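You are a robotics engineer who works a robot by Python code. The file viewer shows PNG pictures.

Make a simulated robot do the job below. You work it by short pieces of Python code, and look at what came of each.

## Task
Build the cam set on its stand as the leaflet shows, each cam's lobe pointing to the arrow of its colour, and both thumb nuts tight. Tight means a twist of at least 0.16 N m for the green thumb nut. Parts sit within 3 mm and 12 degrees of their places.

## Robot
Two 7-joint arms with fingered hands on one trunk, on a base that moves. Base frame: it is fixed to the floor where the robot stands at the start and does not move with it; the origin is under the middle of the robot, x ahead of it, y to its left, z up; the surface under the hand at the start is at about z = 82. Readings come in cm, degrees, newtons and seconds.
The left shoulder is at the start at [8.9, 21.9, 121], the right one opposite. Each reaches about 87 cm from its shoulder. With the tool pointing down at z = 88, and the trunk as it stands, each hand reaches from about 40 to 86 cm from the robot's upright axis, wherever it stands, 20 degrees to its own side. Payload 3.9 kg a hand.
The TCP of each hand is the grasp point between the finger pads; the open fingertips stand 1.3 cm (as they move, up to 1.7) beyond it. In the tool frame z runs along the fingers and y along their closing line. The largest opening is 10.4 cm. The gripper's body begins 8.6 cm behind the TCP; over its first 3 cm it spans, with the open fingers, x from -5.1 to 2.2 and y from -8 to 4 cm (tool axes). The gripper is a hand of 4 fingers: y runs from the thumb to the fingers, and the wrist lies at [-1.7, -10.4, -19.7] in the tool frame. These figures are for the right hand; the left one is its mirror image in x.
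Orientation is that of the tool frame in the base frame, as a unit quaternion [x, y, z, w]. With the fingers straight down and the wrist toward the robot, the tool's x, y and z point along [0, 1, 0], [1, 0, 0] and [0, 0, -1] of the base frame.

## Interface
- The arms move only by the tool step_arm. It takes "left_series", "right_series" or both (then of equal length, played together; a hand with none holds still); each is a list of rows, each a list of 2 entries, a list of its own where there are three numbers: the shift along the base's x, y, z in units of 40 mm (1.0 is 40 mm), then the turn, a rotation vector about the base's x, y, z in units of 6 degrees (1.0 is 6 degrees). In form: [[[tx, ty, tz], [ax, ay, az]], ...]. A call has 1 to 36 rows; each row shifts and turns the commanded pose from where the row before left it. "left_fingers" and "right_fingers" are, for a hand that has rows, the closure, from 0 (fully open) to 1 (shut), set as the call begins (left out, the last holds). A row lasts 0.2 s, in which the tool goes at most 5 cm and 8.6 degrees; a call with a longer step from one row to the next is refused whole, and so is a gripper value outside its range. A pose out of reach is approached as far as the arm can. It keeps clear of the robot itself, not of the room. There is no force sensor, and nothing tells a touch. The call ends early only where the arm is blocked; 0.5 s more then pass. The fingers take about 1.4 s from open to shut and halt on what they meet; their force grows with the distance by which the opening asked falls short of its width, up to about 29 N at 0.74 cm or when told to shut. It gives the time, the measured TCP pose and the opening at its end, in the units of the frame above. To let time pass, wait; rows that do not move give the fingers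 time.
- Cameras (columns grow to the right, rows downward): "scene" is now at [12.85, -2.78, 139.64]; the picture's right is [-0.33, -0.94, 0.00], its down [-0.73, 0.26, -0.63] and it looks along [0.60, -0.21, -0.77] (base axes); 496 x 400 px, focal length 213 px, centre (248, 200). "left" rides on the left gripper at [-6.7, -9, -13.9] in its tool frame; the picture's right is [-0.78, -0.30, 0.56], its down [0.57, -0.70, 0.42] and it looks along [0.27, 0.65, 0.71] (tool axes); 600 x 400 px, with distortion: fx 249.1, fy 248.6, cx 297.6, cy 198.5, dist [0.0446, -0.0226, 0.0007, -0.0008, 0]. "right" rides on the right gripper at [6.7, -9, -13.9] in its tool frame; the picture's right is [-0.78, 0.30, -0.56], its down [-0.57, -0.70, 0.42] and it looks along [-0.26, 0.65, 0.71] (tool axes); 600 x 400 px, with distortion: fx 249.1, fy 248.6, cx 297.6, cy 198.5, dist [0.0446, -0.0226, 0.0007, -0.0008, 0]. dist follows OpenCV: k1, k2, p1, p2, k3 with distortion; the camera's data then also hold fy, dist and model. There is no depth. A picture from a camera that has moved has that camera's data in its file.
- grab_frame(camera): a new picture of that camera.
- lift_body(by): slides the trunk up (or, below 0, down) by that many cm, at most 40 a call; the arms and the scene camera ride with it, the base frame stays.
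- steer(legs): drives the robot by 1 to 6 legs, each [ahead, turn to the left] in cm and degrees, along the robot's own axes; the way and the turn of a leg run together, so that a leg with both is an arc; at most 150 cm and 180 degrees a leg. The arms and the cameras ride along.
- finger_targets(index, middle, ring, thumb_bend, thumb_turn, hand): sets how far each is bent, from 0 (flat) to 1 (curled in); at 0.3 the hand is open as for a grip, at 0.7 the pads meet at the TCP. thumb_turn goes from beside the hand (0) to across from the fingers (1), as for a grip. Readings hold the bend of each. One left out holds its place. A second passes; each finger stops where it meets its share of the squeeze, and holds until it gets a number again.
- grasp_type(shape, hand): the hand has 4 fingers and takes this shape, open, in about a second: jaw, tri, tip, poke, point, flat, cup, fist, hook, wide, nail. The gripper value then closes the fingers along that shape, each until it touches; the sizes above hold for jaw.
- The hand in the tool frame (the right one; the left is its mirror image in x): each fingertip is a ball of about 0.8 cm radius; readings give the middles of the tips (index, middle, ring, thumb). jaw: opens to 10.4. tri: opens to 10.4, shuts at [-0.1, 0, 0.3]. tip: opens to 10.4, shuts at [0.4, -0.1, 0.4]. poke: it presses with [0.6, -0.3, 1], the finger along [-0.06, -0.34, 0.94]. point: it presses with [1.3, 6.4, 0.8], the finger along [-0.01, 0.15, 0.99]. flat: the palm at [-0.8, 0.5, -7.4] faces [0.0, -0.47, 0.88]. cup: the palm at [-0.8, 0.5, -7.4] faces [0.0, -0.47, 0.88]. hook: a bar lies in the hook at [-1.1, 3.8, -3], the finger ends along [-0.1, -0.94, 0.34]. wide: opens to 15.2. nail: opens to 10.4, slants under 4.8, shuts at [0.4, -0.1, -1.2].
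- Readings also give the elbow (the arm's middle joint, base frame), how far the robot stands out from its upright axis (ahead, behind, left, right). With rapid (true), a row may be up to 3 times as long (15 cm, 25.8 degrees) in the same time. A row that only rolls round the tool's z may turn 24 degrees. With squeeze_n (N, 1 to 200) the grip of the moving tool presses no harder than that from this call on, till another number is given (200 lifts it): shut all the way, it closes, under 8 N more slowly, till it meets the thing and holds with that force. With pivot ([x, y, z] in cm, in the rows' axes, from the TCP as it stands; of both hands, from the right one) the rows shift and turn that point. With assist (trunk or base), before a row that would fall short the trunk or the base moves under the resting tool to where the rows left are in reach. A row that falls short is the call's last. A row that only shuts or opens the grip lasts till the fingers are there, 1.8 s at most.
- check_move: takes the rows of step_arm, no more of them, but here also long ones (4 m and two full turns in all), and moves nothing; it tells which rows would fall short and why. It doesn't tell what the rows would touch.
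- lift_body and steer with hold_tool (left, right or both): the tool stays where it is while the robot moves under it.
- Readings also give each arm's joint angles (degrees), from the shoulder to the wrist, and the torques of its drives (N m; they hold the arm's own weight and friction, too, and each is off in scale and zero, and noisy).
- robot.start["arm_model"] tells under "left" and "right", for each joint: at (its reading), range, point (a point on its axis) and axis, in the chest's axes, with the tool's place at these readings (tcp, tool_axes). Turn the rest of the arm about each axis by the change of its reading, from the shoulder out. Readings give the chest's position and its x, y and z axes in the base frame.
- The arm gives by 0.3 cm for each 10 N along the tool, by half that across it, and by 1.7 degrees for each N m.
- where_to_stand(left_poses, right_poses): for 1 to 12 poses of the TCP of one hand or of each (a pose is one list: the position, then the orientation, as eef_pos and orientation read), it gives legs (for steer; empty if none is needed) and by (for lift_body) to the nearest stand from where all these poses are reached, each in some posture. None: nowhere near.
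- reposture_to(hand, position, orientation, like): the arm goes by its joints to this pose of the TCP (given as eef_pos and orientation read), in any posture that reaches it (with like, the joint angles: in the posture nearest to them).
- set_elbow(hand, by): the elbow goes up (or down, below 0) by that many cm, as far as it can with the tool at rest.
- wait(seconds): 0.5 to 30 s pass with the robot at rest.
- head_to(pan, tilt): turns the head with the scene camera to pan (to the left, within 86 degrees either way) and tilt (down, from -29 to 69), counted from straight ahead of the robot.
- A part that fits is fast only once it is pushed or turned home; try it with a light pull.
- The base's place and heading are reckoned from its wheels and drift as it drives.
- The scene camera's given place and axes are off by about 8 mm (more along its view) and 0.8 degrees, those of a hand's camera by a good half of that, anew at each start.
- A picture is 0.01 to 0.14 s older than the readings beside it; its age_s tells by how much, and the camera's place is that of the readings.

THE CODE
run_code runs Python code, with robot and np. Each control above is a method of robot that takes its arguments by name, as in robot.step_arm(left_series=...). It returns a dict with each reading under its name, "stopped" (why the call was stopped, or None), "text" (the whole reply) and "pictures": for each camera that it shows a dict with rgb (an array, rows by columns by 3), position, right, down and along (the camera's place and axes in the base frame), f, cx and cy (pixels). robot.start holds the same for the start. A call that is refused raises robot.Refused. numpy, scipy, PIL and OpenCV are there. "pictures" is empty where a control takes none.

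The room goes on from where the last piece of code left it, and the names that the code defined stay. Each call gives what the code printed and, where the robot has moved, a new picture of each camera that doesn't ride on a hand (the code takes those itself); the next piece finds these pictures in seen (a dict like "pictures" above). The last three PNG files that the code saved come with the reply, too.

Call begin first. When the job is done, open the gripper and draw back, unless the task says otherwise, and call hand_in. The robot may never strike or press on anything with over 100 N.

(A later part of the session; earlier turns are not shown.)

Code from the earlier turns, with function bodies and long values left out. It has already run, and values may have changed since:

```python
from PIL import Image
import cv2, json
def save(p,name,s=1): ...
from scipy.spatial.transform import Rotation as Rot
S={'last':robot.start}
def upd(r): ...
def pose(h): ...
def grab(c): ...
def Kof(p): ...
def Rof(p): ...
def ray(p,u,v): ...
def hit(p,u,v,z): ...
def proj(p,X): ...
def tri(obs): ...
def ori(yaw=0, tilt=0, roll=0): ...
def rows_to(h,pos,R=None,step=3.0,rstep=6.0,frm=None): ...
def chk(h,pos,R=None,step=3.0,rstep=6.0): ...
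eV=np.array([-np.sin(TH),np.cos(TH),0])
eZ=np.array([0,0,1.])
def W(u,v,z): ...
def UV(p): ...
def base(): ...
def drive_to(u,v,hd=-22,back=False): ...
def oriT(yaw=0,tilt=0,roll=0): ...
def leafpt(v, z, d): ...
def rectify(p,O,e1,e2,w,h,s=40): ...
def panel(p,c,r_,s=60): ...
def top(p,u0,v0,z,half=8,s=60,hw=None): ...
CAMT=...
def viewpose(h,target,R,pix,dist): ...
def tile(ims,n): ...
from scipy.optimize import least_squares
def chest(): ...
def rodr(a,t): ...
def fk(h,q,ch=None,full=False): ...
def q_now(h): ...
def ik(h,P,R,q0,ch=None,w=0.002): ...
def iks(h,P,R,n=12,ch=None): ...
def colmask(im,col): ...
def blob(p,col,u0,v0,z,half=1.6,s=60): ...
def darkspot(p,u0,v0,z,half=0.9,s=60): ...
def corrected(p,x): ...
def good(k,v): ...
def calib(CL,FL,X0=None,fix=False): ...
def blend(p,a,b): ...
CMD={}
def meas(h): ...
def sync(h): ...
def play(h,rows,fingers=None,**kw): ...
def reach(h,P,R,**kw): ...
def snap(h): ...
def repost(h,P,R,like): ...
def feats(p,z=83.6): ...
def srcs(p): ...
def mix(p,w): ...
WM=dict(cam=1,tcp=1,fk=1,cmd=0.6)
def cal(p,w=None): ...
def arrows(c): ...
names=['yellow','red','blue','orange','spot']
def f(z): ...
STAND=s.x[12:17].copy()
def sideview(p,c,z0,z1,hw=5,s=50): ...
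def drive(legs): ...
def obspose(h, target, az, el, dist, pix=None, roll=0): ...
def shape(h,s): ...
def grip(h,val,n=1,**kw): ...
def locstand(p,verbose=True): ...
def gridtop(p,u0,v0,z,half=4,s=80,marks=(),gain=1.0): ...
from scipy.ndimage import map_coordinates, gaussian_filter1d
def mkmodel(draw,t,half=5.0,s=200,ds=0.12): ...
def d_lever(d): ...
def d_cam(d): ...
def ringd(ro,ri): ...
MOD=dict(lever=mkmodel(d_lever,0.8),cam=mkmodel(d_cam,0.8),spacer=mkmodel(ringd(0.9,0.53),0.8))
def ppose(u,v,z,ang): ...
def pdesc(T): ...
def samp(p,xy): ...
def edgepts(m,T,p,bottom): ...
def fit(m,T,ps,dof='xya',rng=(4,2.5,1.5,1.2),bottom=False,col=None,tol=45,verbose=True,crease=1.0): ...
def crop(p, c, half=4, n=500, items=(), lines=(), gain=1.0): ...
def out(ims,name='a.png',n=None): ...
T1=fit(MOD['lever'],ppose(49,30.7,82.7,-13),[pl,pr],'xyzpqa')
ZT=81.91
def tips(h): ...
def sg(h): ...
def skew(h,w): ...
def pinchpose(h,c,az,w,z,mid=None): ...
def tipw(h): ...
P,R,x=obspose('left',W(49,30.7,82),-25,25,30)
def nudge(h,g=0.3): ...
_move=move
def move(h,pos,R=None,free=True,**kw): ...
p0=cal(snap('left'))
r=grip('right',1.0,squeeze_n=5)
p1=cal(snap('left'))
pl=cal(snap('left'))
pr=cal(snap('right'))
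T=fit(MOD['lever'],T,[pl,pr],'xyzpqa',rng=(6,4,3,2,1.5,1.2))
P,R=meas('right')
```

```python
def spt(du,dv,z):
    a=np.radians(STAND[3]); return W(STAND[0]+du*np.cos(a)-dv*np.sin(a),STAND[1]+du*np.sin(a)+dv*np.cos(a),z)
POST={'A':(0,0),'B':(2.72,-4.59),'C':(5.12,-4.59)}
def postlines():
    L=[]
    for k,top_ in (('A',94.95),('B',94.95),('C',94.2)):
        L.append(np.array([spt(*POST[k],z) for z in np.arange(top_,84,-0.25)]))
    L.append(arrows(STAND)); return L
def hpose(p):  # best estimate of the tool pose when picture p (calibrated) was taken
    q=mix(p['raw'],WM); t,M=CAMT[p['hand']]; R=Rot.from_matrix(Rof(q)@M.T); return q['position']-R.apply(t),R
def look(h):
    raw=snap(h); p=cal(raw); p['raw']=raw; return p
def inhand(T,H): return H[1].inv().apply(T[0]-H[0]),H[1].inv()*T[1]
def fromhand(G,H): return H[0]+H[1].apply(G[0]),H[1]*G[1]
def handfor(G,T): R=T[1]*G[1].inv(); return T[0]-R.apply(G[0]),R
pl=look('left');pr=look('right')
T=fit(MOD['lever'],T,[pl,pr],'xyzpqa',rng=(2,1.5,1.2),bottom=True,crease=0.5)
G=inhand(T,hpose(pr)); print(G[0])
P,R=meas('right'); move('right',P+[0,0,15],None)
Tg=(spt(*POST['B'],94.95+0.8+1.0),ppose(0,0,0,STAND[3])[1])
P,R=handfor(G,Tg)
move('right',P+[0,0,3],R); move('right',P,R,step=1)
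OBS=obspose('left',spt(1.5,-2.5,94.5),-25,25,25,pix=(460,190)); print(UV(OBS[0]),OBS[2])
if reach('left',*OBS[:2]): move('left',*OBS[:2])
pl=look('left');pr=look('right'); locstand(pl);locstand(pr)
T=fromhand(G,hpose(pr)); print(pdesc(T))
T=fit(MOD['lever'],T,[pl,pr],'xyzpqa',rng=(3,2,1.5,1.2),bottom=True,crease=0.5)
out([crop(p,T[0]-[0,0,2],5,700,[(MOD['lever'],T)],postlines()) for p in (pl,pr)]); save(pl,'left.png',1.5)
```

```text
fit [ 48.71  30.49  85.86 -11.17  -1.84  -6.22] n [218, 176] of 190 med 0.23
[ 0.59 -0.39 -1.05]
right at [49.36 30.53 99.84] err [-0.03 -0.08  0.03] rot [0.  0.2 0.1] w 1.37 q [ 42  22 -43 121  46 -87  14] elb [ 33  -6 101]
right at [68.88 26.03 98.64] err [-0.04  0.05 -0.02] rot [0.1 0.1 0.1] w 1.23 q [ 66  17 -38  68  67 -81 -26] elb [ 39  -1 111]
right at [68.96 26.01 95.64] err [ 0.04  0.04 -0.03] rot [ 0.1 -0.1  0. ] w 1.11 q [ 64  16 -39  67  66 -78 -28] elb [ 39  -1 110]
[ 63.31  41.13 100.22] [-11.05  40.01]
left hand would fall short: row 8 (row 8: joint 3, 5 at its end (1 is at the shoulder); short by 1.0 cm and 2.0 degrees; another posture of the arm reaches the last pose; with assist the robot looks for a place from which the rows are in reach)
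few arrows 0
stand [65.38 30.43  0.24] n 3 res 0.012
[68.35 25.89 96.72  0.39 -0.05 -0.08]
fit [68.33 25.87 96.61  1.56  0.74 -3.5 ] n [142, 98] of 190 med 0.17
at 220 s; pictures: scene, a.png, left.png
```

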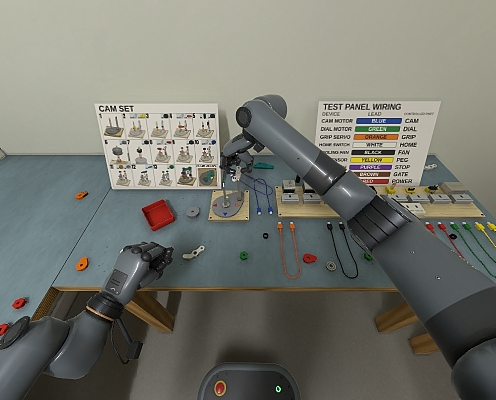

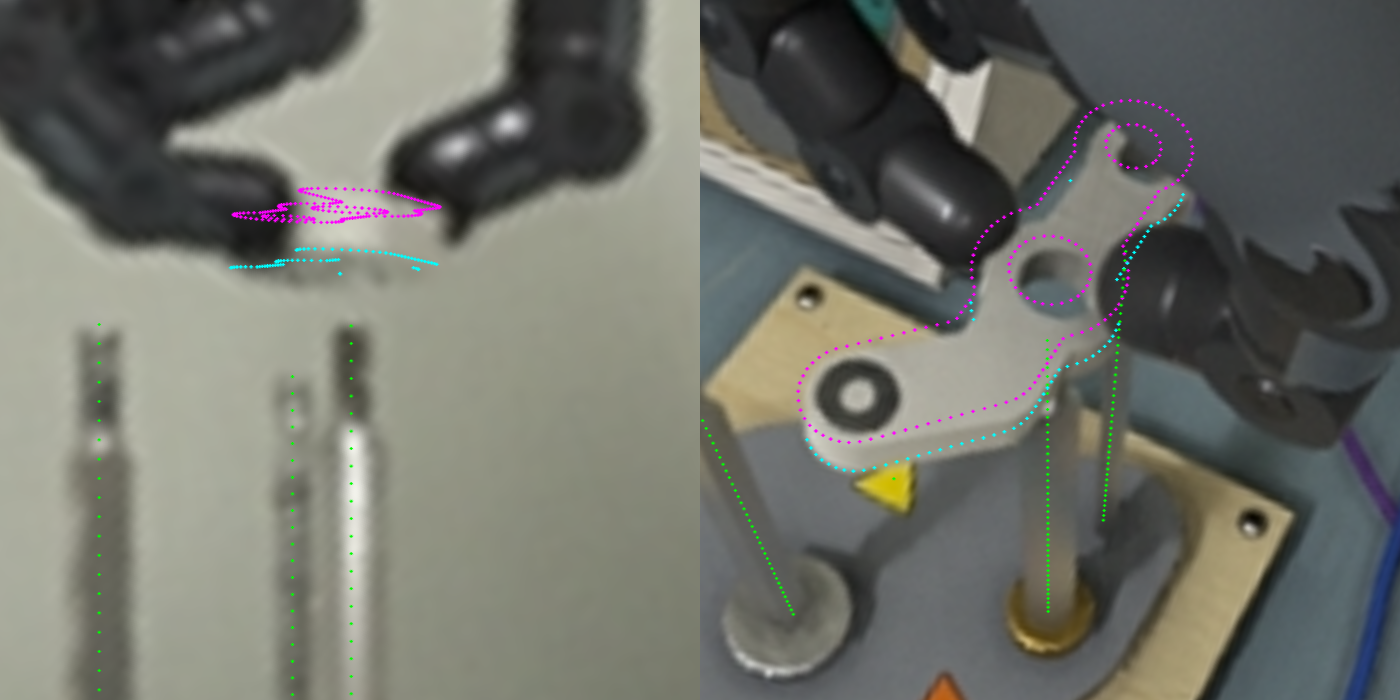

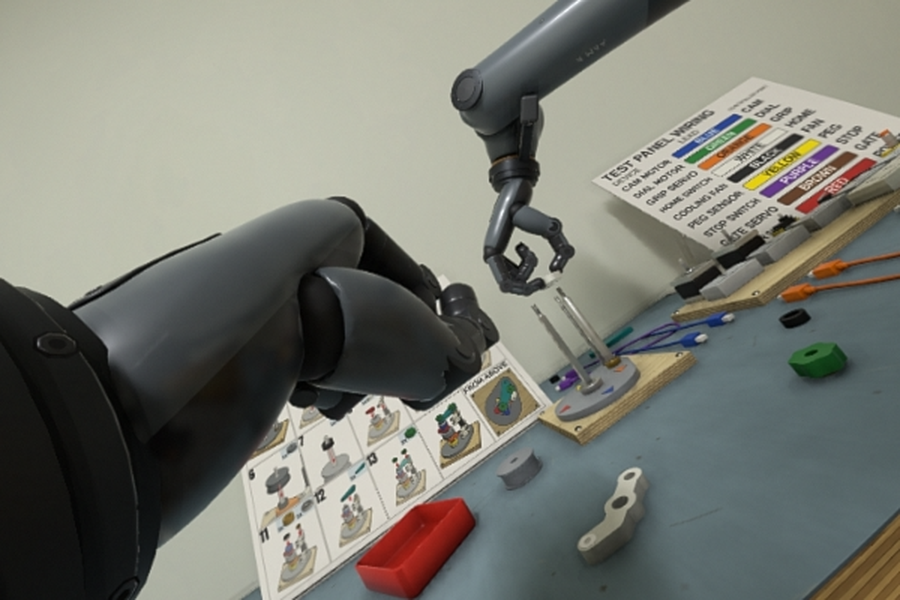

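```python
print(tips('right'))
r=upd(robot.wait(seconds=1)); print(r['right_grip_width'],tips('right'))
pr2=look('right');pl2=look('left')
T2=fit(MOD['lever'],(T[0]-[0,0,0.25],T[1]),[pr2],'xyzpqa',rng=(2,1.5,1.2),bottom=True,crease=0.5,col=(140,138,128))
out([crop(pr2,T[0],4,600),crop(pr2,T[0],4,600,[(MOD['lever'],T2)]),crop(pl2,T[0],4,600,[(MOD['lever'],T2)],[np.array(tipw('right'))])])
```

```text
(array([ 0.81,  1.18, -1.16]), array([-0.07, -1.8 , -1.24]))
1.11 (array([ 0.81,  1.18, -1.16]), array([-0.07, -1.8 , -1.24]))
fit [68.34 25.75 96.37 -0.12  0.08 -7.15] n [163] of 190 med 0.12
at 221 s; pictures: scene, a.png
```

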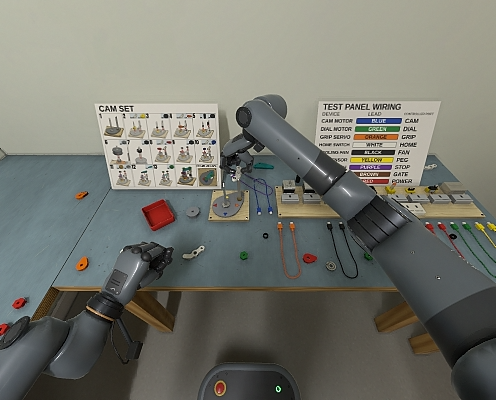

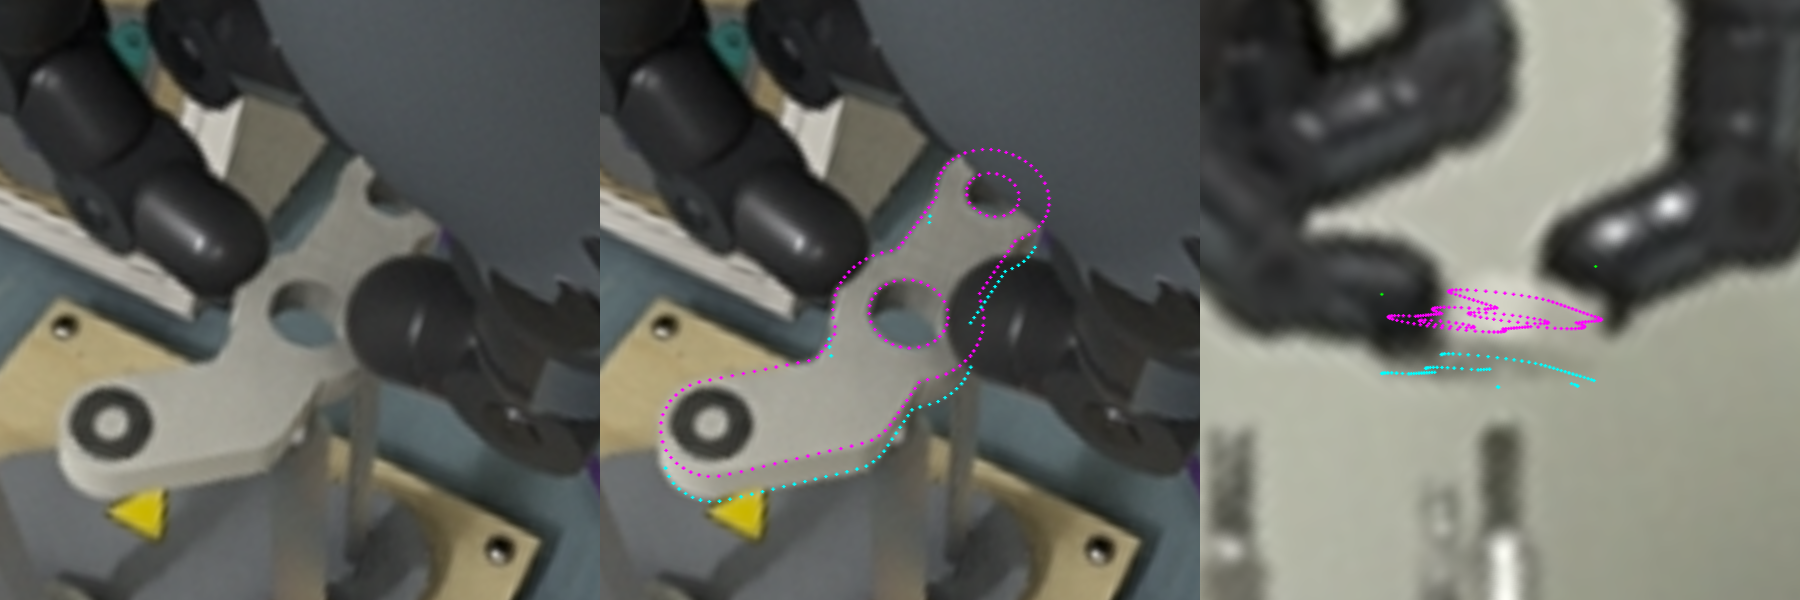

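```python
STAND[[0,1,3]]=[65.42,30.44,0.35]
T=(T2[0]+W(0.05,0.04,-0.08),T2[1]); G=inhand(T,hpose(pr2))
def goT(h,G,Tg,Hnow=None,**kw):
    P,R=handfor(G,Tg); return move(h,P,R,**kw)
def partT(post,ztop,ang=0,du=0,dv=0): return spt(POST[post][0]+du,POST[post][1]+dv,ztop),ppose(0,0,0,STAND[3]+ang)[1]
goT('right',G,partT('B',96.1),step=0.5,rstep=3)
goT('right',G,partT('B',94.6),step=0.5,free=False)
pr=look('right');pl=look('left'); locstand(pr)
T=fit(MOD['lever'],fromhand(G,hpose(pr)),[pr],'xyzpqa',rng=(2,1.5,1.2),bottom=True,crease=0.5,col=(140,138,128))
print(UV(spt(*POST['B'],0)))
out([crop(pr,T[0],4,600),crop(pr,T[0],4,600,[(MOD['lever'],T)],postlines()),crop(pl,T[0],4,600,[(MOD['lever'],T)],postlines())])
```

```text
right at [68.83 25.81 95.47] err [ 0.06 -0.17  0.02] rot [ 0.1 -0.4 -0. ] w 1.11 q [ 67  15 -42  64  63 -81 -26] elb [ 39   0 111]
right at [68.75 25.95 93.98] err [-0.02 -0.04  0.02] rot [ 0.  -0.3  0. ] w 1.11 q [ 66  14 -43  64  62 -80 -27] elb [ 39   1 110]
stand [65.33 30.37  0.27] n 3 res 0.008
fit [68.02 25.73 94.8   0.89 -0.15 -1.22] n [150] of 190 med 0.11
[68.17 25.87  0.  ]
at 223 s; pictures: scene, a.png
```

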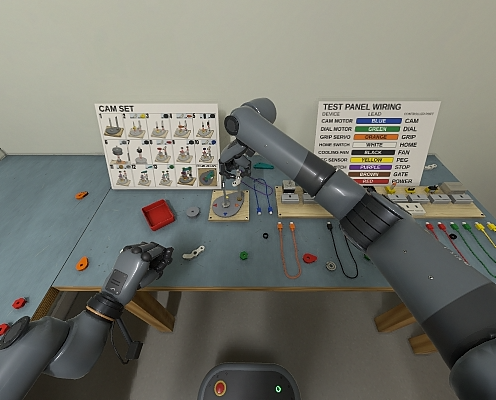

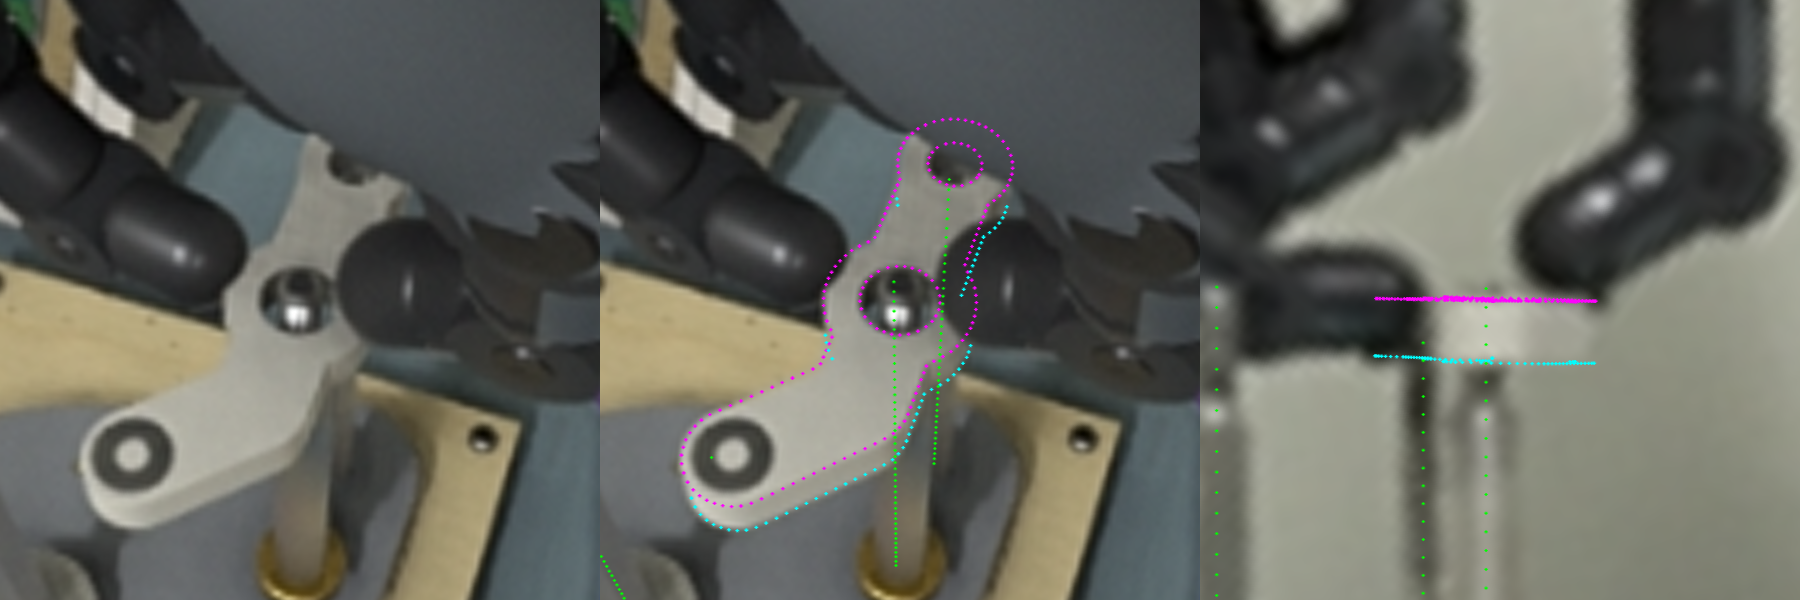

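```python
def rel(h,du=0,dv=0,dz=0,dyaw=0,about=None,**kw):
    P,R=CMD[h]; Q=Rot.from_euler('z',dyaw,degrees=True)
    if about is not None: P=about+Q.apply(P-about)
    kw.setdefault('free',False)
    return move(h,P+W(du,dv,dz),Q*R,**kw)
rel('right',0.01,0.03,-1.75,step=0.25)
pr=look('right');pl=look('left'); locstand(pr)
print(pdesc(fromhand(G,hpose(pr))))
T=fit(MOD['lever'],fromhand(G,hpose(pr)),[pr],'xyzpqa',rng=(2,1.5,1.2),bottom=True,crease=0.5,col=(140,138,128))
out([crop(pr,T[0],4,600,[(MOD['lever'],T)]),crop(pl,T[0],4,600,[(MOD['lever'],T)],postlines())])
```

```text
right at [68.78 26.   92.11] err [-0.01 -0.01 -0.09] rot [ 0.1 -0.1 -0. ] w 1.11 q [ 65  13 -44  62  62 -78 -28] elb [ 39   1 110]
stand [65.3  30.39  0.34] n 3 res 0.011
[68.2  25.85 92.78  0.34 -0.13 -0.08]
fit [68.15 25.77 92.94  0.85 -0.05 -0.76] n [136] of 190 med 0.19
at 225 s; pictures: scene, a.png
```

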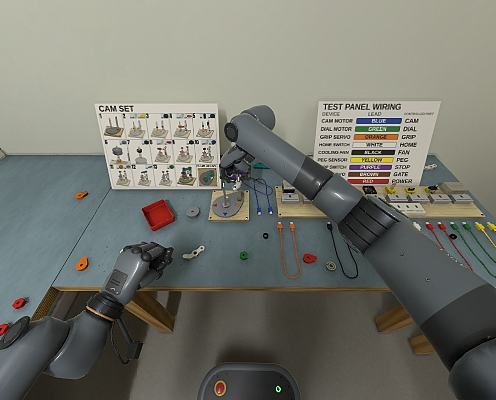

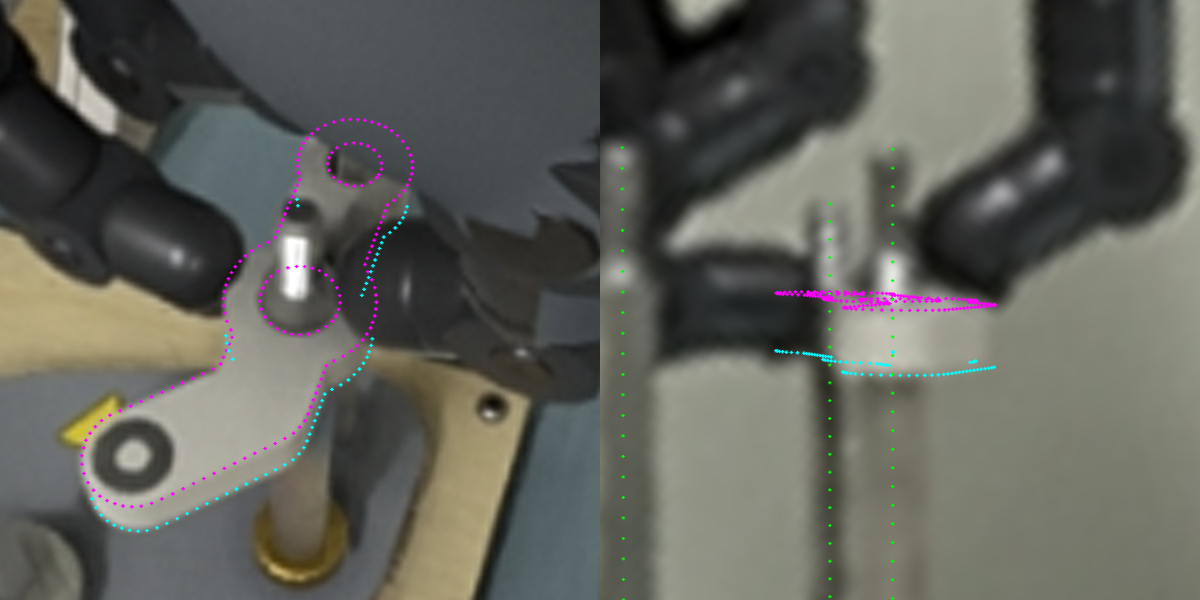

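```python
r=grip('right',0.72); print(r['right_grip_width'])
rel('right',0,0,8,step=1.5,free=True)
pr=look('right');pl=look('left'); locstand(pr)
T=fit(MOD['lever'],partT('B',85.4),[pr],'xyzpqa',rng=(3,2,1.5,1.2))
T=fit(MOD['lever'],T,[pr,pl],'xyzpqa',rng=(1.5,1.2),bottom=True)
out([crop(p,spt(1,-2,87),7,700,[(MOD['lever'],T)]) for p in (pr,pl)])
```

```text
2.88
right at [ 68.79  25.96 100.21] err [ 0.   -0.05  0.  ] rot [ 0.2 -0.3 -0. ] w 2.89 q [ 70  15 -40  65  64 -86 -25] elb [ 40   1 113]
stand [65.38 30.34  0.45] n 3 res 0.007
fit [ 67.65  25.53  87.59   3.94   6.39 -20.25] n [104] of 190 med 0.16
fit [ 67.69  25.53  87.54   3.49   4.37 -19.43] n [145, 176] of 190 med 0.24
at 228 s; pictures: scene, a.png
```

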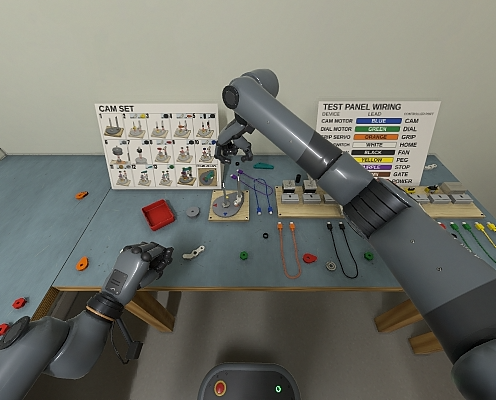

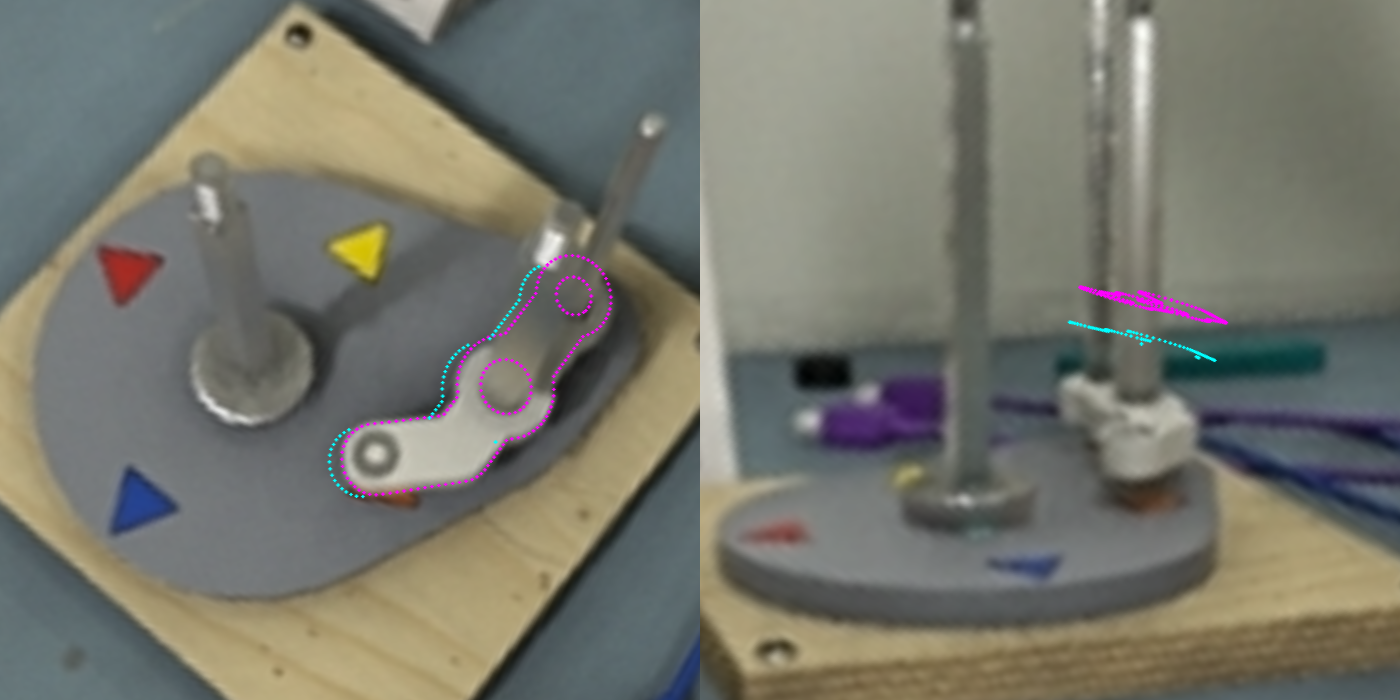

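```python
STAND[[0,1,3]]=[65.37,30.39,0.35]
move('right',W(56,5,104),oriT(20,0))
OBS=obspose('left',spt(1.5,-2.5,94.5),-32,6,24,pix=(460,200)); print(UV(OBS[0]),OBS[2])
for q in iks('left',OBS[0],OBS[1],8): print(q.round(),UV(fk('left',q,full=True)[2][[3,5]]).round() if 0 else [UV(x).round() for x in fk('left',q,full=True)[2][[3,5]]])
R=oriT(-50,0);P=viewpose('right',W(45,-31,82),R,(190,220),25); print(UV(P))
if reach('right',P+[0,0,4],R):
    move('right',P+[0,0,6],R); move('right',P,R); pa=look('right')
    R=oriT(-20,25);P=viewpose('right',W(45,-31,82),R,(170,220),26); print(UV(P))
    if reach('right',P,R): move('right',P,R)
    pb=look('right')
    out([gridtop(p,45,-31,82.9,4,80) for p in (pa,pb)])
```

```text
right at [ 56.     4.91 104.  ] err [-0.   -0.09  0.  ] rot [-0.  -0.2  0.1] w 2.89 q [ 27  44 -16 131  45 -95  30] elb [ 25 -19 102]
[64.46 41.11 98.2 ] [-20.44  61.16]
[ -5.  26. -15. 110. -10.   0.  33.] [array([10., 56., 93.]), array([44., 50., 99.])]
[ 23.  73. -52. 103. -88. -35. 158.] [array([ 20.,  71., 111.]), array([44., 50., 99.])]
[ -5.  25. -14. 108. -20.   2.  44.] [array([10., 56., 93.]), array([44., 50., 99.])]
[ -6.  21. -10. 119.  37. -10. -16.] [array([10., 54., 92.]), array([44., 50., 99.])]
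[ -5.  25. -14. 115.  17.  -5.   7.] [array([10., 56., 93.]), array([44., 50., 99.])]
[  -0.   47.  -10.  107. -152.   -4. -161.] [array([ 13.,  65., 100.]), array([44., 50., 99.])]
[ 38.46 -34.45  90.75]
right at [ 38.39 -34.53  96.86] err [-0.07 -0.07  0.11] rot [0.3 0.  0.1] w 2.89 q [-21  37  34 130  25 -93  40] elb [  1 -19  98]
right at [ 38.43 -34.46  90.85] err [-0.03 -0.    0.09] rot [0.2 0.2 0.1] w 2.89 q [-25  33  28 127  19 -84  40] elb [  0 -17  98]
[ 37.14 -37.37  90.58]
right at [ 37.19 -37.52  90.62] err [ 0.05 -0.16  0.04] rot [-0.2 -0.5 -0. ] w 2.89 q [-45  29  36 126  47 -34   1] elb [ -9 -14 102]
at 237 s; pictures: scene, a.png
```

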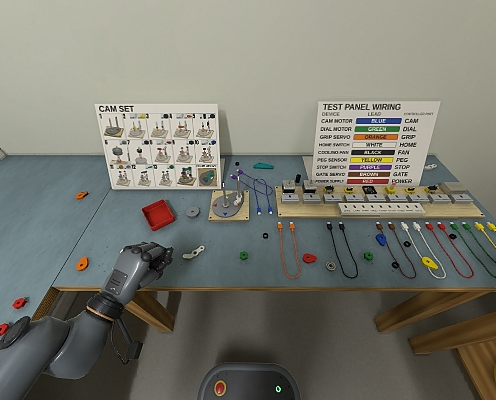

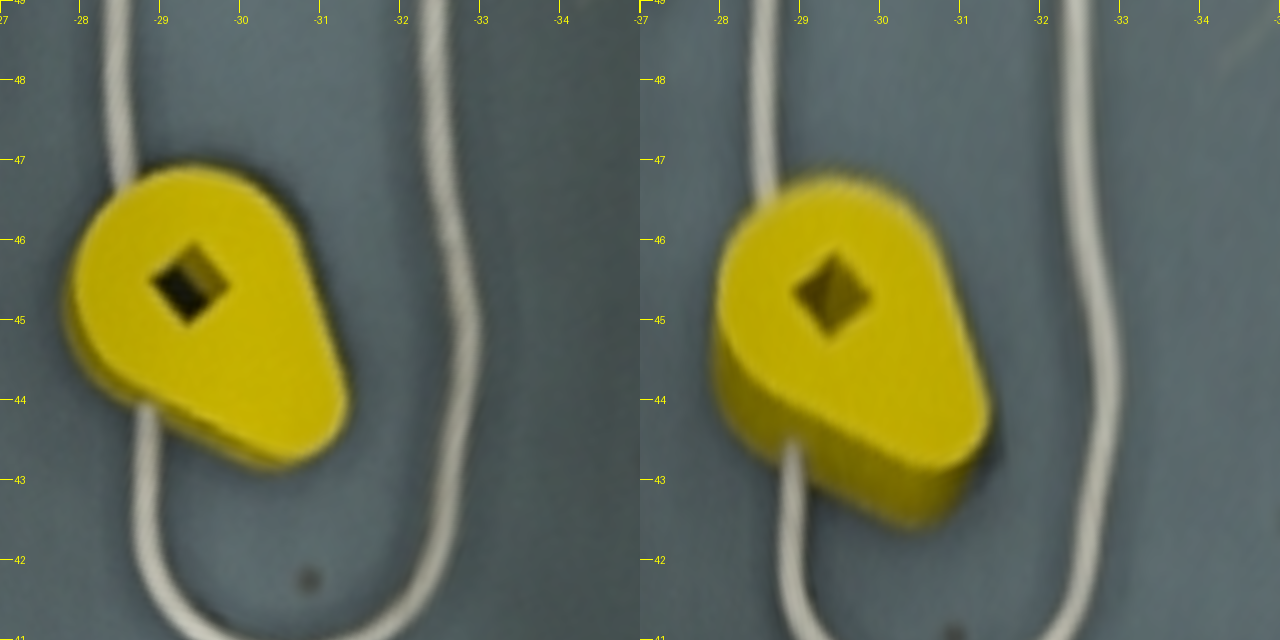

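```python
Ty=fit(MOD['cam'],ppose(45.4,-29.4,82.75,-139),[pa,pb],'xyzpqa',bottom=True)
def opento(h,w):
    c=1-w/10.3
    if S['last'][h+'_grip_width']<w-0.2 or abs(S['last'][h+'_grip_width']-w)<0.4: grip(h,max(c-0.12,0.53) if w<4.2 else c-0.1,squeeze_n=20)
    r=grip(h,c,squeeze_n=20); return r
def pick(h,m,T,az,w,gap=1.1,col=None,sq=5,press=0.0,refit=True,hover=2.2):
    opento(h,min(w+gap,4.5)); print('open',S['last'][h+'_grip_width'],tips(h))
    P,R=pinchpose(h,T[0],az,w,ZT-0.36-press)
    cur=CMD[h][0]
    move(h,[P[0],P[1],max(P[2]+8,min(cur[2],100))],R,quiet=True)
    move(h,P+[0,0,hover+1.5],R,step=2,quiet=True)
    move(h,P+[0,0,hover],R,step=1,quiet=True)
    p=look(h)
    if refit:
        T=fit(m,T,[p],'xya',rng=(3,2,1.5,1.2),col=col,bottom=True,crease=0.6)
    return T,p
def pick2(h,T,az,w,sq=5,press=0.0,lift=1.6,settle=2.5,mid=None):
    P,R=pinchpose(h,T[0],az,w,ZT-0.36-press,mid)
    move(h,P+[0,0,0.9],R,step=1,quiet=True)
    move(h,P,R,step=0.3,free=False)
    r=grip(h,1.0,squeeze_n=sq); print('closed',r['right_grip_width' if h=='right' else 'left_grip_width'],tips(h))
    r=move(h,P+[0,0,lift],R,step=0.8,quiet=True); print('lifted',r[h+'_grip_width'])
    if settle: r=upd(robot.wait(seconds=settle)); print('settled',r[h+'_grip_width'],tips(h))
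    p=look(h); H=hpose(p)
    return (T[0]+[0,0,lift-0.1],T[1]),p
Ty=fit(MOD['cam'],ppose(*pdesc(Ty)[:2],ZT+0.8,pdesc(Ty)[3]),[pa,pb],'xya',bottom=True)
move('right',CMD['right'][0]+[0,0,3],None,quiet=True)
Ty,p=pick('right',MOD['cam'],Ty,-58,3.0)
out([crop(p,Ty[0]+[0,0,1],4,600,[(MOD['cam'],Ty)],[np.array(tipw('right'))])])
```

```text
fit [  45.53  -29.48   82.7  -140.87    1.56   -0.37] n [173, 170] of 128 med 0.24
fit [  45.53  -29.48   82.71 -140.61    0.      0.  ] n [172, 170] of 128 med 0.27
open 4.17 (array([ 1.06,  2.72, -1.15]), array([-0.02, -2.87, -1.35]))
fit [  45.48  -29.48   82.71 -139.97    0.      0.  ] n [149] of 128 med 0.24
at 244 s; pictures: scene, a.png
```

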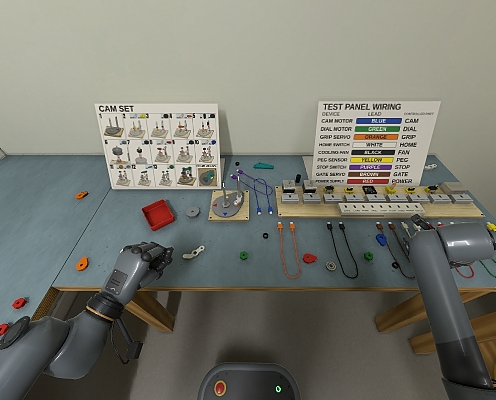

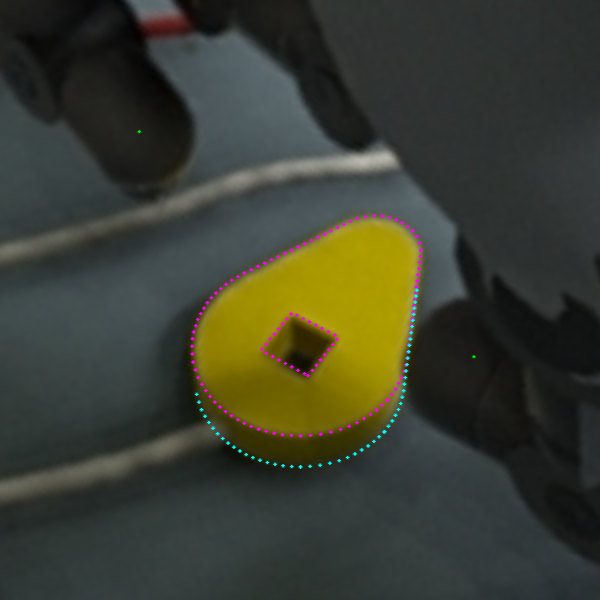

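```python
def d_cam(d): d.hull([(0,0,1.49),(2.02,0,.61)]); d.sq(0.76)
MOD['cam']=mkmodel(d_cam,0.8)
T,p=pick2('right',Ty,-58,3.0)
T=fit(MOD['cam'],T,[p],'xyzpqa',rng=(4,3,2,1.5,1.2),bottom=True,crease=0.6)
G=inhand(T,hpose(p)); print(G[0])
out([crop(p,T[0],3.5,600),crop(p,T[0],3.5,600,[(MOD['cam'],T)],[np.array(tipw('right'))])])
```

```text
right at [ 45.   -29.67  81.61] err [-0.06  0.03  0.06] rot [-0.3 -0.1 -0.2] w 4.21 q [-12  25   8 111  -7 -86  66] elb [  6 -13  94]
closed 2.32 (array([ 0.88,  1.84, -1.11]), array([ 0.12, -2.22, -1.26]))
lifted 2.3
settled 2.3 (array([ 0.88,  1.84, -1.11]), array([-0.07, -2.19, -1.32]))
fit [  45.36  -29.45   84.15 -139.19    1.99    0.49] n [131] of 126 med 0.13
[ 0.38 -0.13 -0.96]
at 251 s; pictures: scene, a.png
```

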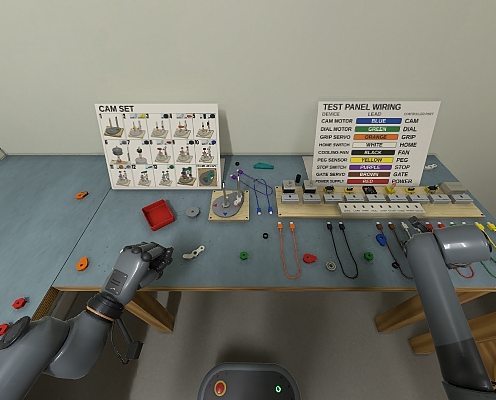

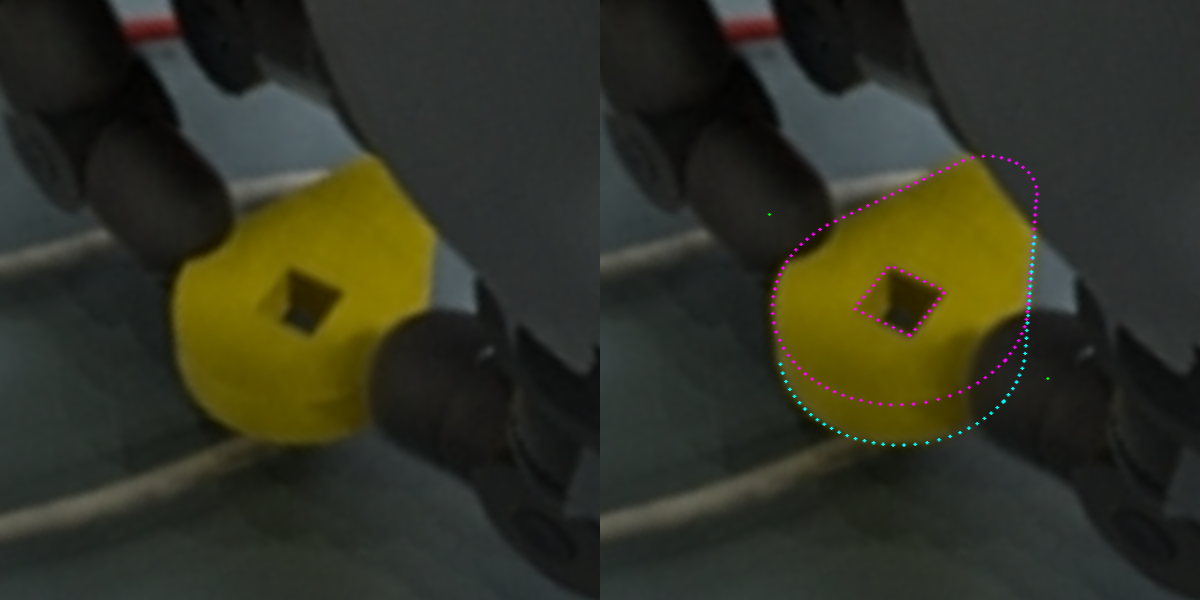

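```python
move('left',W(46,46,104),None)
repost('left',OBS[0]+W(-8,3,7),OBS[1],[-6,21,-10,119,37,-10,-16])
move('left',*OBS[:2])
pl=look('left'); locstand(pl)
r=move('right',CMD['right'][0]+[0,0,14],None,step=2)
Pg,Rg=handfor(G,partT('A',96.8,0)); print(UV(Pg))
Rm=oriT(5,0)
if reach('right',W(54,0,100),Rm):
    move('right',W(54,0,100),Rm,step=2.5,rstep=5)
    if reach('right',Pg+[0,0,3],Rg): move('right',Pg+[0,0,3],Rg,step=2.5,rstep=5); move('right',Pg,Rg,step=1)
pr=look('right');pl=look('left'); locstand(pr)
T=fromhand(G,hpose(pr)); print(pdesc(T))
T=fit(MOD['cam'],T,[pr],'xyzpqa',rng=(3,2,1.5,1.2),bottom=True,crease=0.6)
out([crop(p,T[0]-[0,0,1],4,650,[(MOD['cam'],T)],postlines()) for p in (pr,pl)]); save(pl,'left.png',1.5)
```

```text
left at [43.17 43.32 96.7 ] err [-2.83 -2.68 -7.3 ] rot [-0.1  0.1 -0.2] w 0.0 q [ -51   44   14  144  162   -9 -118] elb [-10  63 107]
None [ 56.43  44.04 105.22] [-13.1  90.3  -8.2 141.2 129.2  35.9 -53.7]
left at [64.48 41.26 98.28] err [0.03 0.15 0.08] rot [0.2 0.1 0.3] w 0.0 q [  9  66 -30 122 124  26 -65] elb [ 16  70 107]
stand [65.48 30.52  0.62] n 2 res 0.003
right at [ 44.97 -29.76  97.26] err [-0.1  -0.07  0.1 ] rot [ 0.3  0.3 -0. ] w 2.3 q [   0   32   17  123    1 -110   56] elb [ 12 -17  96]
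[65.74 30.4  95.83]
right at [ 54.08   0.07 100.07] err [0.08 0.07 0.07] rot [-0.2  0.2  0.2] w 2.31 q [  15   31  -11  134   25 -101   28] elb [ 21 -15  97]
right at [65.74 30.55 98.86] err [0.   0.15 0.03] rot [-0.1  0.3  0.4] w 2.33 q [ 58  12 -32  77  59 -80 -18] elb [ 37   0 107]
right at [65.84 30.4  95.84] err [0.1  0.   0.02] rot [0.  0.2 0.1] w 2.31 q [ 56  12 -34  76  59 -77 -19] elb [ 37  -1 106]
stand [65.31 30.44  0.31] n 3 res 0.019
[65.45 30.38 96.79  0.45  0.2  -0.05]
fit [65.48 30.37 96.77  3.79  3.44 -3.68] n [121] of 126 med 0.14
at 265 s; pictures: scene, a.png, left.png
```

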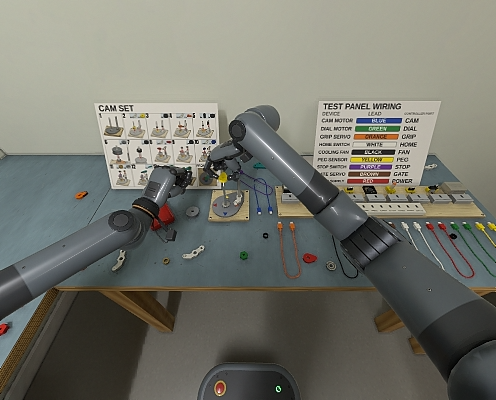

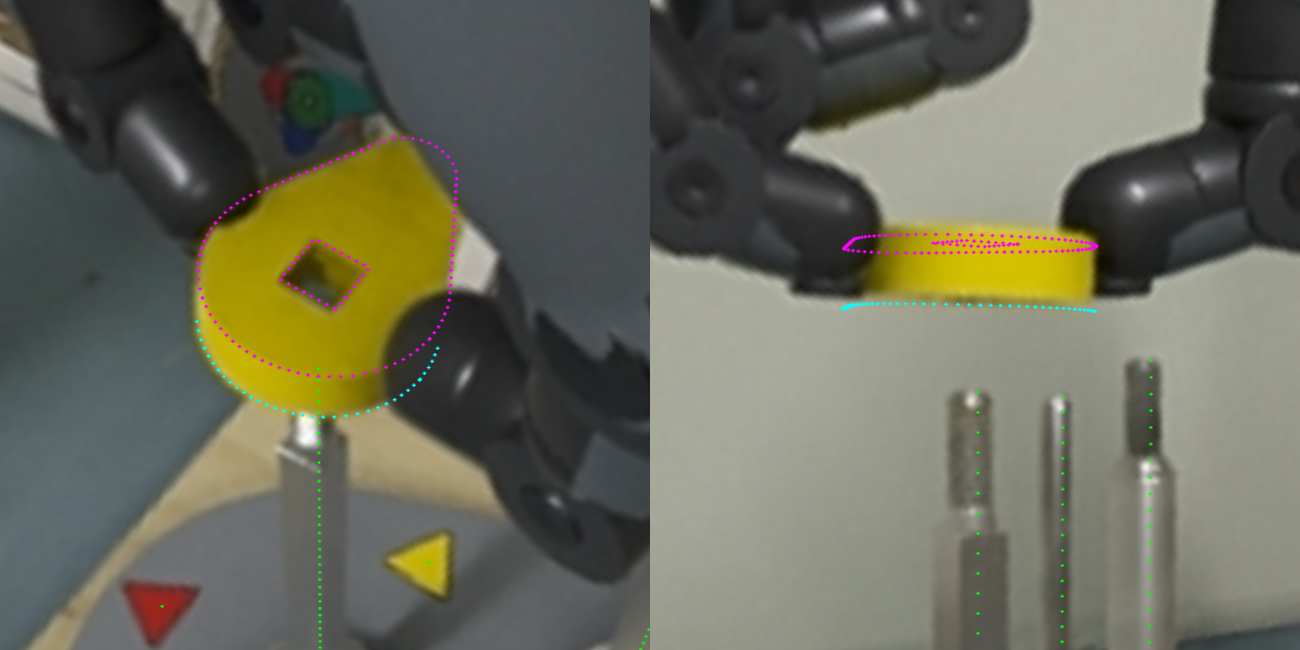

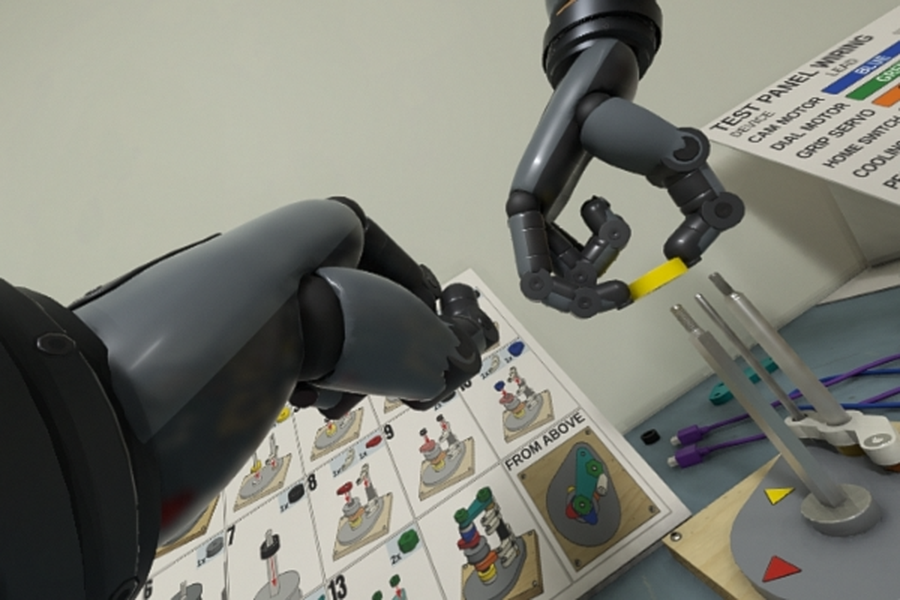

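```python
def studobs(p,zs=(93.7,94.7),keys='ABC'):
    # centre lines of the studs against the bright wall
    o=[]
    for k in keys:
        c=spt(*POST[k],94); d=c-p['position']; d[2]=0; d/=np.linalg.norm(d); e1=np.array([d[1],-d[0],0]); s=50
        z0,z1=zs if k!='C' else (93.3,93.9)
        a=rectify(p,np.array([c[0],c[1],z1])-0.6*e1,e1,-eZ,1.2,z1-z0,s).astype(float).mean(2).mean(0)
        bg=(a[:3].mean()+a[-3:].mean())/2
        if abs(a[:3].mean()-a[-3:].mean())>25 or bg<110 or a.min()>bg-25: continue
        g=np.gradient(gaussian_filter1d(a,1.0)); n=len(a)
        def edge(side):
            b=a if side<0 else a[::-1]; b0=b[:3].mean(); 
            i0=np.argmax(b<b0-18); lo=b[i0:i0+8].min(); th=(b0+lo)/2; i=np.argmax(b<th); x=i-(th-b[i])/(b[i-1]-b[i])
            return x if side<0 else n-1-x
        l,r_=edge(-1),edge(1); wd=(r_-l)/s
        if abs(wd-(0.55 if k!='C' else 0.4))>0.13: continue
        off=((l+r_)/2+.5)/s-0.6; X=np.array([c[0],c[1],(z0+z1)/2])
        o.append((k,X,X+off*e1,e1,wd))
    return o
def regcam(p,studs=False,verbose=True):
    X=arrows(STAND); obs=[]
    for i,c in enumerate(names[:4]):
        u,v,_=UV(X[i]); a=proj(p,X[i])[0]
        if not(8<a[0]<592 and 8<a[1]<392): continue
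        b=blob(p,c,u,v,STAND[2],half=1.3)
        if b and 0.76<b[1]<0.93 and np.linalg.norm(b[0]-X[i])<0.5: obs.append((X[i],proj(p,b[0])[0]))
    so=studobs(p) if studs else []
    sp=[(X0,proj(p,X1)[0],(proj(p,X1+0.1*e)-proj(p,X1))[0]) for k,X0,X1,e,wd in so]
    def f(x):
        q=corrected(p,x); res=[(proj(q,X0)[0]-a)/0.15 for X0,a in obs]+[[(proj(q,X0)[0]-a)@n/np.linalg.norm(n)/0.2] for X0,a,n in sp]
        return np.concatenate(res+[x[:3]/0.07,x[3:]/0.1])
    s=least_squares(f,np.zeros(6)); q=corrected(p,s.x)
    if verbose: print('reg',p['hand'],len(obs),[(k,round(float((X1-X0)@e),2),round(wd,2)) for k,X0,X1,e,wd in so],s.x,'res',np.abs(s.fun).max().round(1))
    q['dx']=s.x; return q
def likef(kind):
    def f(c):
        mx=c.max(-1);mn=c.min(-1);sat=(mx-mn)/(mx+1)
        if kind=='white': return (mx>60)&(sat<0.25)&(c[...,0]>c[...,2]+1)
        if kind=='black': return mx<50
        if kind=='grey': return (mx>45)&(sat<0.16)
        ref=np.array({'yellow':(1,.88,0),'red':(1,.1,.08),'blue':(.12,.28,1),'orange':(1,.4,.05),'green':(.15,1,.25),'teal':(0,1,.95),'brass':(1,.72,.2)}[kind],float)
        cs=(c@ref)/(np.linalg.norm(c,axis=-1)+1e-6)/np.linalg.norm(ref); return (cs>0.95)&(mx>15)
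    return f
def fingers(h):
    P,R=meas(h); a,b=tips(h); C=[]
    for t,d in ((a,np.array([0.15*sg(h),2.0,-0.5])),(b,np.array([0,-2.0,-0.6]))):
        for k in np.linspace(0,1.2,7): C.append(P+R.apply(t+k*d))
    return np.array(C)
def occluded(p,X,C,r=0.88):
    if C is None: return np.zeros(len(X),bool)
    o=p['position']; d=X-o; L=np.linalg.norm(d,axis=1); d=d/L[:,None]
    t=np.minimum(d@(C-o).T,L[:,None]-0.25); q=o+t[...,None]*d[:,None]; return (np.linalg.norm(q-C[None],axis=2)<r).any(1)
def edges2(m,T,p):
    P2,N2,H=m['P'],m['N'],m['H']; n=len(P2); P3=np.c_[P2,np.zeros(n)];N3=np.c_[N2,np.zeros(n)];T3=np.c_[-N2[:,1],N2[:,0],np.zeros(n)]
    cl=T[1].inv().apply(p['position']-T[0]); fv=((cl-P3)*N3).sum(1); facing=fv>0; t=m['t']
    el=np.degrees(np.arctan2(cl[2],np.hypot(*cl[:2]))); elb=np.degrees(np.arctan2(cl[2]+t,np.hypot(*cl[:2])))
    L=[]  # point, outward dir, tangent, kind
    up=np.array([0,0,1.])
    if el>14: L.append((P3,N3,T3,np.where(facing,1,0)))
    else:
        k=~H&(~facing if el>0 else facing)&(np.abs(fv)>0.35*np.linalg.norm(cl)); L.append((P3[k],np.tile(up,(k.sum(),1)),T3[k],np.zeros(k.sum(),int)))
    k=~H&(facing if elb>0 else ~facing)&(np.abs(fv)>(0.35 if el<=14 else 0)*np.linalg.norm(cl))
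    L.append((P3[k]-t*up,N3[k]-up if el>14 else np.tile(-up,(k.sum(),1)),T3[k],np.full(k.sum(),2)))
    if el<60:
        d=cl[:2]/np.linalg.norm(cl[:2]); e=np.array([d[1],-d[0]]); Po=np.vstack(m['loops']); ang=(Po-cl[:2])@e/-((Po-cl[:2])@d)
        for i,sn in ((ang.argmax(),1),(ang.argmin(),-1)):
            zs=np.arange(0.12,t-0.1,0.07); k=len(zs)
            L.append((np.c_[np.tile(Po[i],(k,1)),-zs],np.tile([*(sn*e),0],(k,1)),np.tile(up,(k,1)),np.full(k,3)))
    return [np.concatenate([l[i] for l in L]) for i in range(4)]
def fit2(m,T,ps,kind,dof='xyzpqa',rng=(3,2,1.5,1.2),C=None,crease=0.5,prior=(0.3,8),verbose=True):
    idx=[{'x':0,'y':1,'z':2,'p':3,'q':4,'a':5}[c] for c in dof]; lk=likef(kind); T0=T; x0=np.zeros(len(idx))
    pw=np.array([prior[0]]*3+[np.radians(prior[1])/0.3]*3)[idx]
    def ap(x):
        d=np.zeros(6);d[idx]=x; return T0[0]+d[:3],Rot.from_rotvec(d[3:]*0.3)*T0[1]
    for Rg in rng:
        obs=[]
        for p in ps:
            P3,N3,T3,kd=edges2(m,T,p)
            X=T[0]+T[1].apply(P3); a=proj(p,X); tn=proj(p,X+0.02*T[1].apply(T3))-a; b=proj(p,X+0.02*T[1].apply(N3))-a
            tn/=np.linalg.norm(tn,axis=1)[:,None]; n=np.c_[tn[:,1],-tn[:,0]]; n*=np.sign((n*b).sum(1))[:,None]
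            ss=np.arange(-Rg-1.6,Rg+1.61,0.2)
            pr=sum(samp(p,a[:,None]+ss[None,:,None]*n[:,None]+k*tn[:,None]) for k in (-.6,0,.6))/3
            gr=np.gradient(pr,axis=1)/0.2; g=np.linalg.norm(gr,axis=2)
            inside=np.roll(lk(pr),7,axis=1)
            pol=gr.sum(2)>0 if kind=='black' else np.where((kd==1)[:,None],gr.sum(2)<0,True)
            sc=g*np.exp(-0.5*(ss/Rg/0.8)**2)*inside*pol; sc[:,np.abs(ss)>Rg]=0
            pk=(g>=np.roll(g,1,1))&(g>=np.roll(g,-1,1)); sc*=pk
            j=sc.argmax(1); ii=np.arange(len(j)); gm=g[ii,j]; ok=(sc[ii,j]>3)
            ok&=(a[:,0]>2)&(a[:,0]<597)&(a[:,1]>2)&(a[:,1]<397)&~occluded(p,X,C)
            if C is not None and 'own' in p:
                xx=a[:,0] if p['hand']=='right' else 595.2-a[:,0]
                ok&=~np.array([cv2.pointPolygonTest(THUMB,(float(x),float(y)),False)>=0 for x,y in zip(xx,a[:,1])])
            j1=np.minimum(j+1,len(ss)-1); den=g[ii,j-1]-2*gm+g[ii,j1]; sub=np.clip(0.5*(g[ii,j-1]-g[ii,j1])/np.where(den<-1e-6,den,-1e9),-1,1)*0.2
            w=np.minimum(gm/20,1)*np.where(kd==1,crease,1)
            obs.append((p,P3[ok],(a+(ss[j]+sub)[:,None]*n)[ok],n[ok],w[ok]))
        def f(x):
            T2=ap(x); return np.concatenate([((proj(p,T2[0]+T2[1].apply(P3))-e)*n).sum(1)*w for p,P3,e,n,w in obs if len(P3)]+[x/pw*0.25])
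        s=least_squares(f,x0,loss='cauchy',f_scale=0.3*max(1,Rg/1.5)); x0=s.x; T=ap(x0)
    if verbose: print('fit',pdesc(T),'n',[len(o[1]) for o in obs],'med',np.median(np.abs(s.fun)).round(2))
    S['obs']=obs
    return T
def crop2(p,c,half=3,n=600,m=None,T=None,lines=(),gain=1.0):
    a=crop(p,c,half,n,(),lines,gain)
    if m is not None:
        d=np.array(c)-p['position']; L=np.linalg.norm(d); d/=L; e1=np.cross(d,eZ); e1/=np.linalg.norm(e1); e2=np.cross(d,e1); s=n/2/half
        P3,_,_,kd=edges2(m,T,p); Y=T[0]+T[1].apply(P3)-p['position']; k=L/(Y@d)
        for x,y,kk in zip((Y@e1*k+half)*s-.5,(Y@e2*k+half)*s-.5,kd): cv2.circle(a,(int(round(x*16)),int(round(y*16))),16,(255,0,255) if kk<2 else (0,255,255),-1,cv2.LINE_AA,4)
    return a
Image.fromarray(pr['rgb'][170:320,230:380]).resize((750,750),Image.BICUBIC).save('b.png')
THUMB=np.array([[321,238],[327,232],[345,212],[400,200],[400,340],[310,320],[311,285],[317,268],[321,250]],np.float32)
qr=regcam(pr);qr['own']=1;ql=regcam(pl,True)
T=fit2(MOD['cam'],T,[qr,ql],'yellow',C=fingers('right'))
print(UV(spt(0,0,0)))
out([crop2(p,T[0]-[0,0,1],3.2,650,MOD['cam'],T,postlines()) for p in (qr,ql)])
```

```text
reg right 3 [] [ 0.02  0.06  0.06 -0.03  0.02 -0.03] res 0.9
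reg left 2 [('A', -0.1, np.float64(0.53)), ('B', -0.12, np.float64(0.52)), ('C', -0.1, np.float64(0.47))] [ 0.04 -0.05 -0.02  0.04  0.08 -0.04] res 0.8
fit [65.45 30.28 96.88 -1.15  2.33 -3.68] n [92, 70] med 0.15
[65.37 30.39  0.  ]
at 265 s; pictures: b.png, a.png
```

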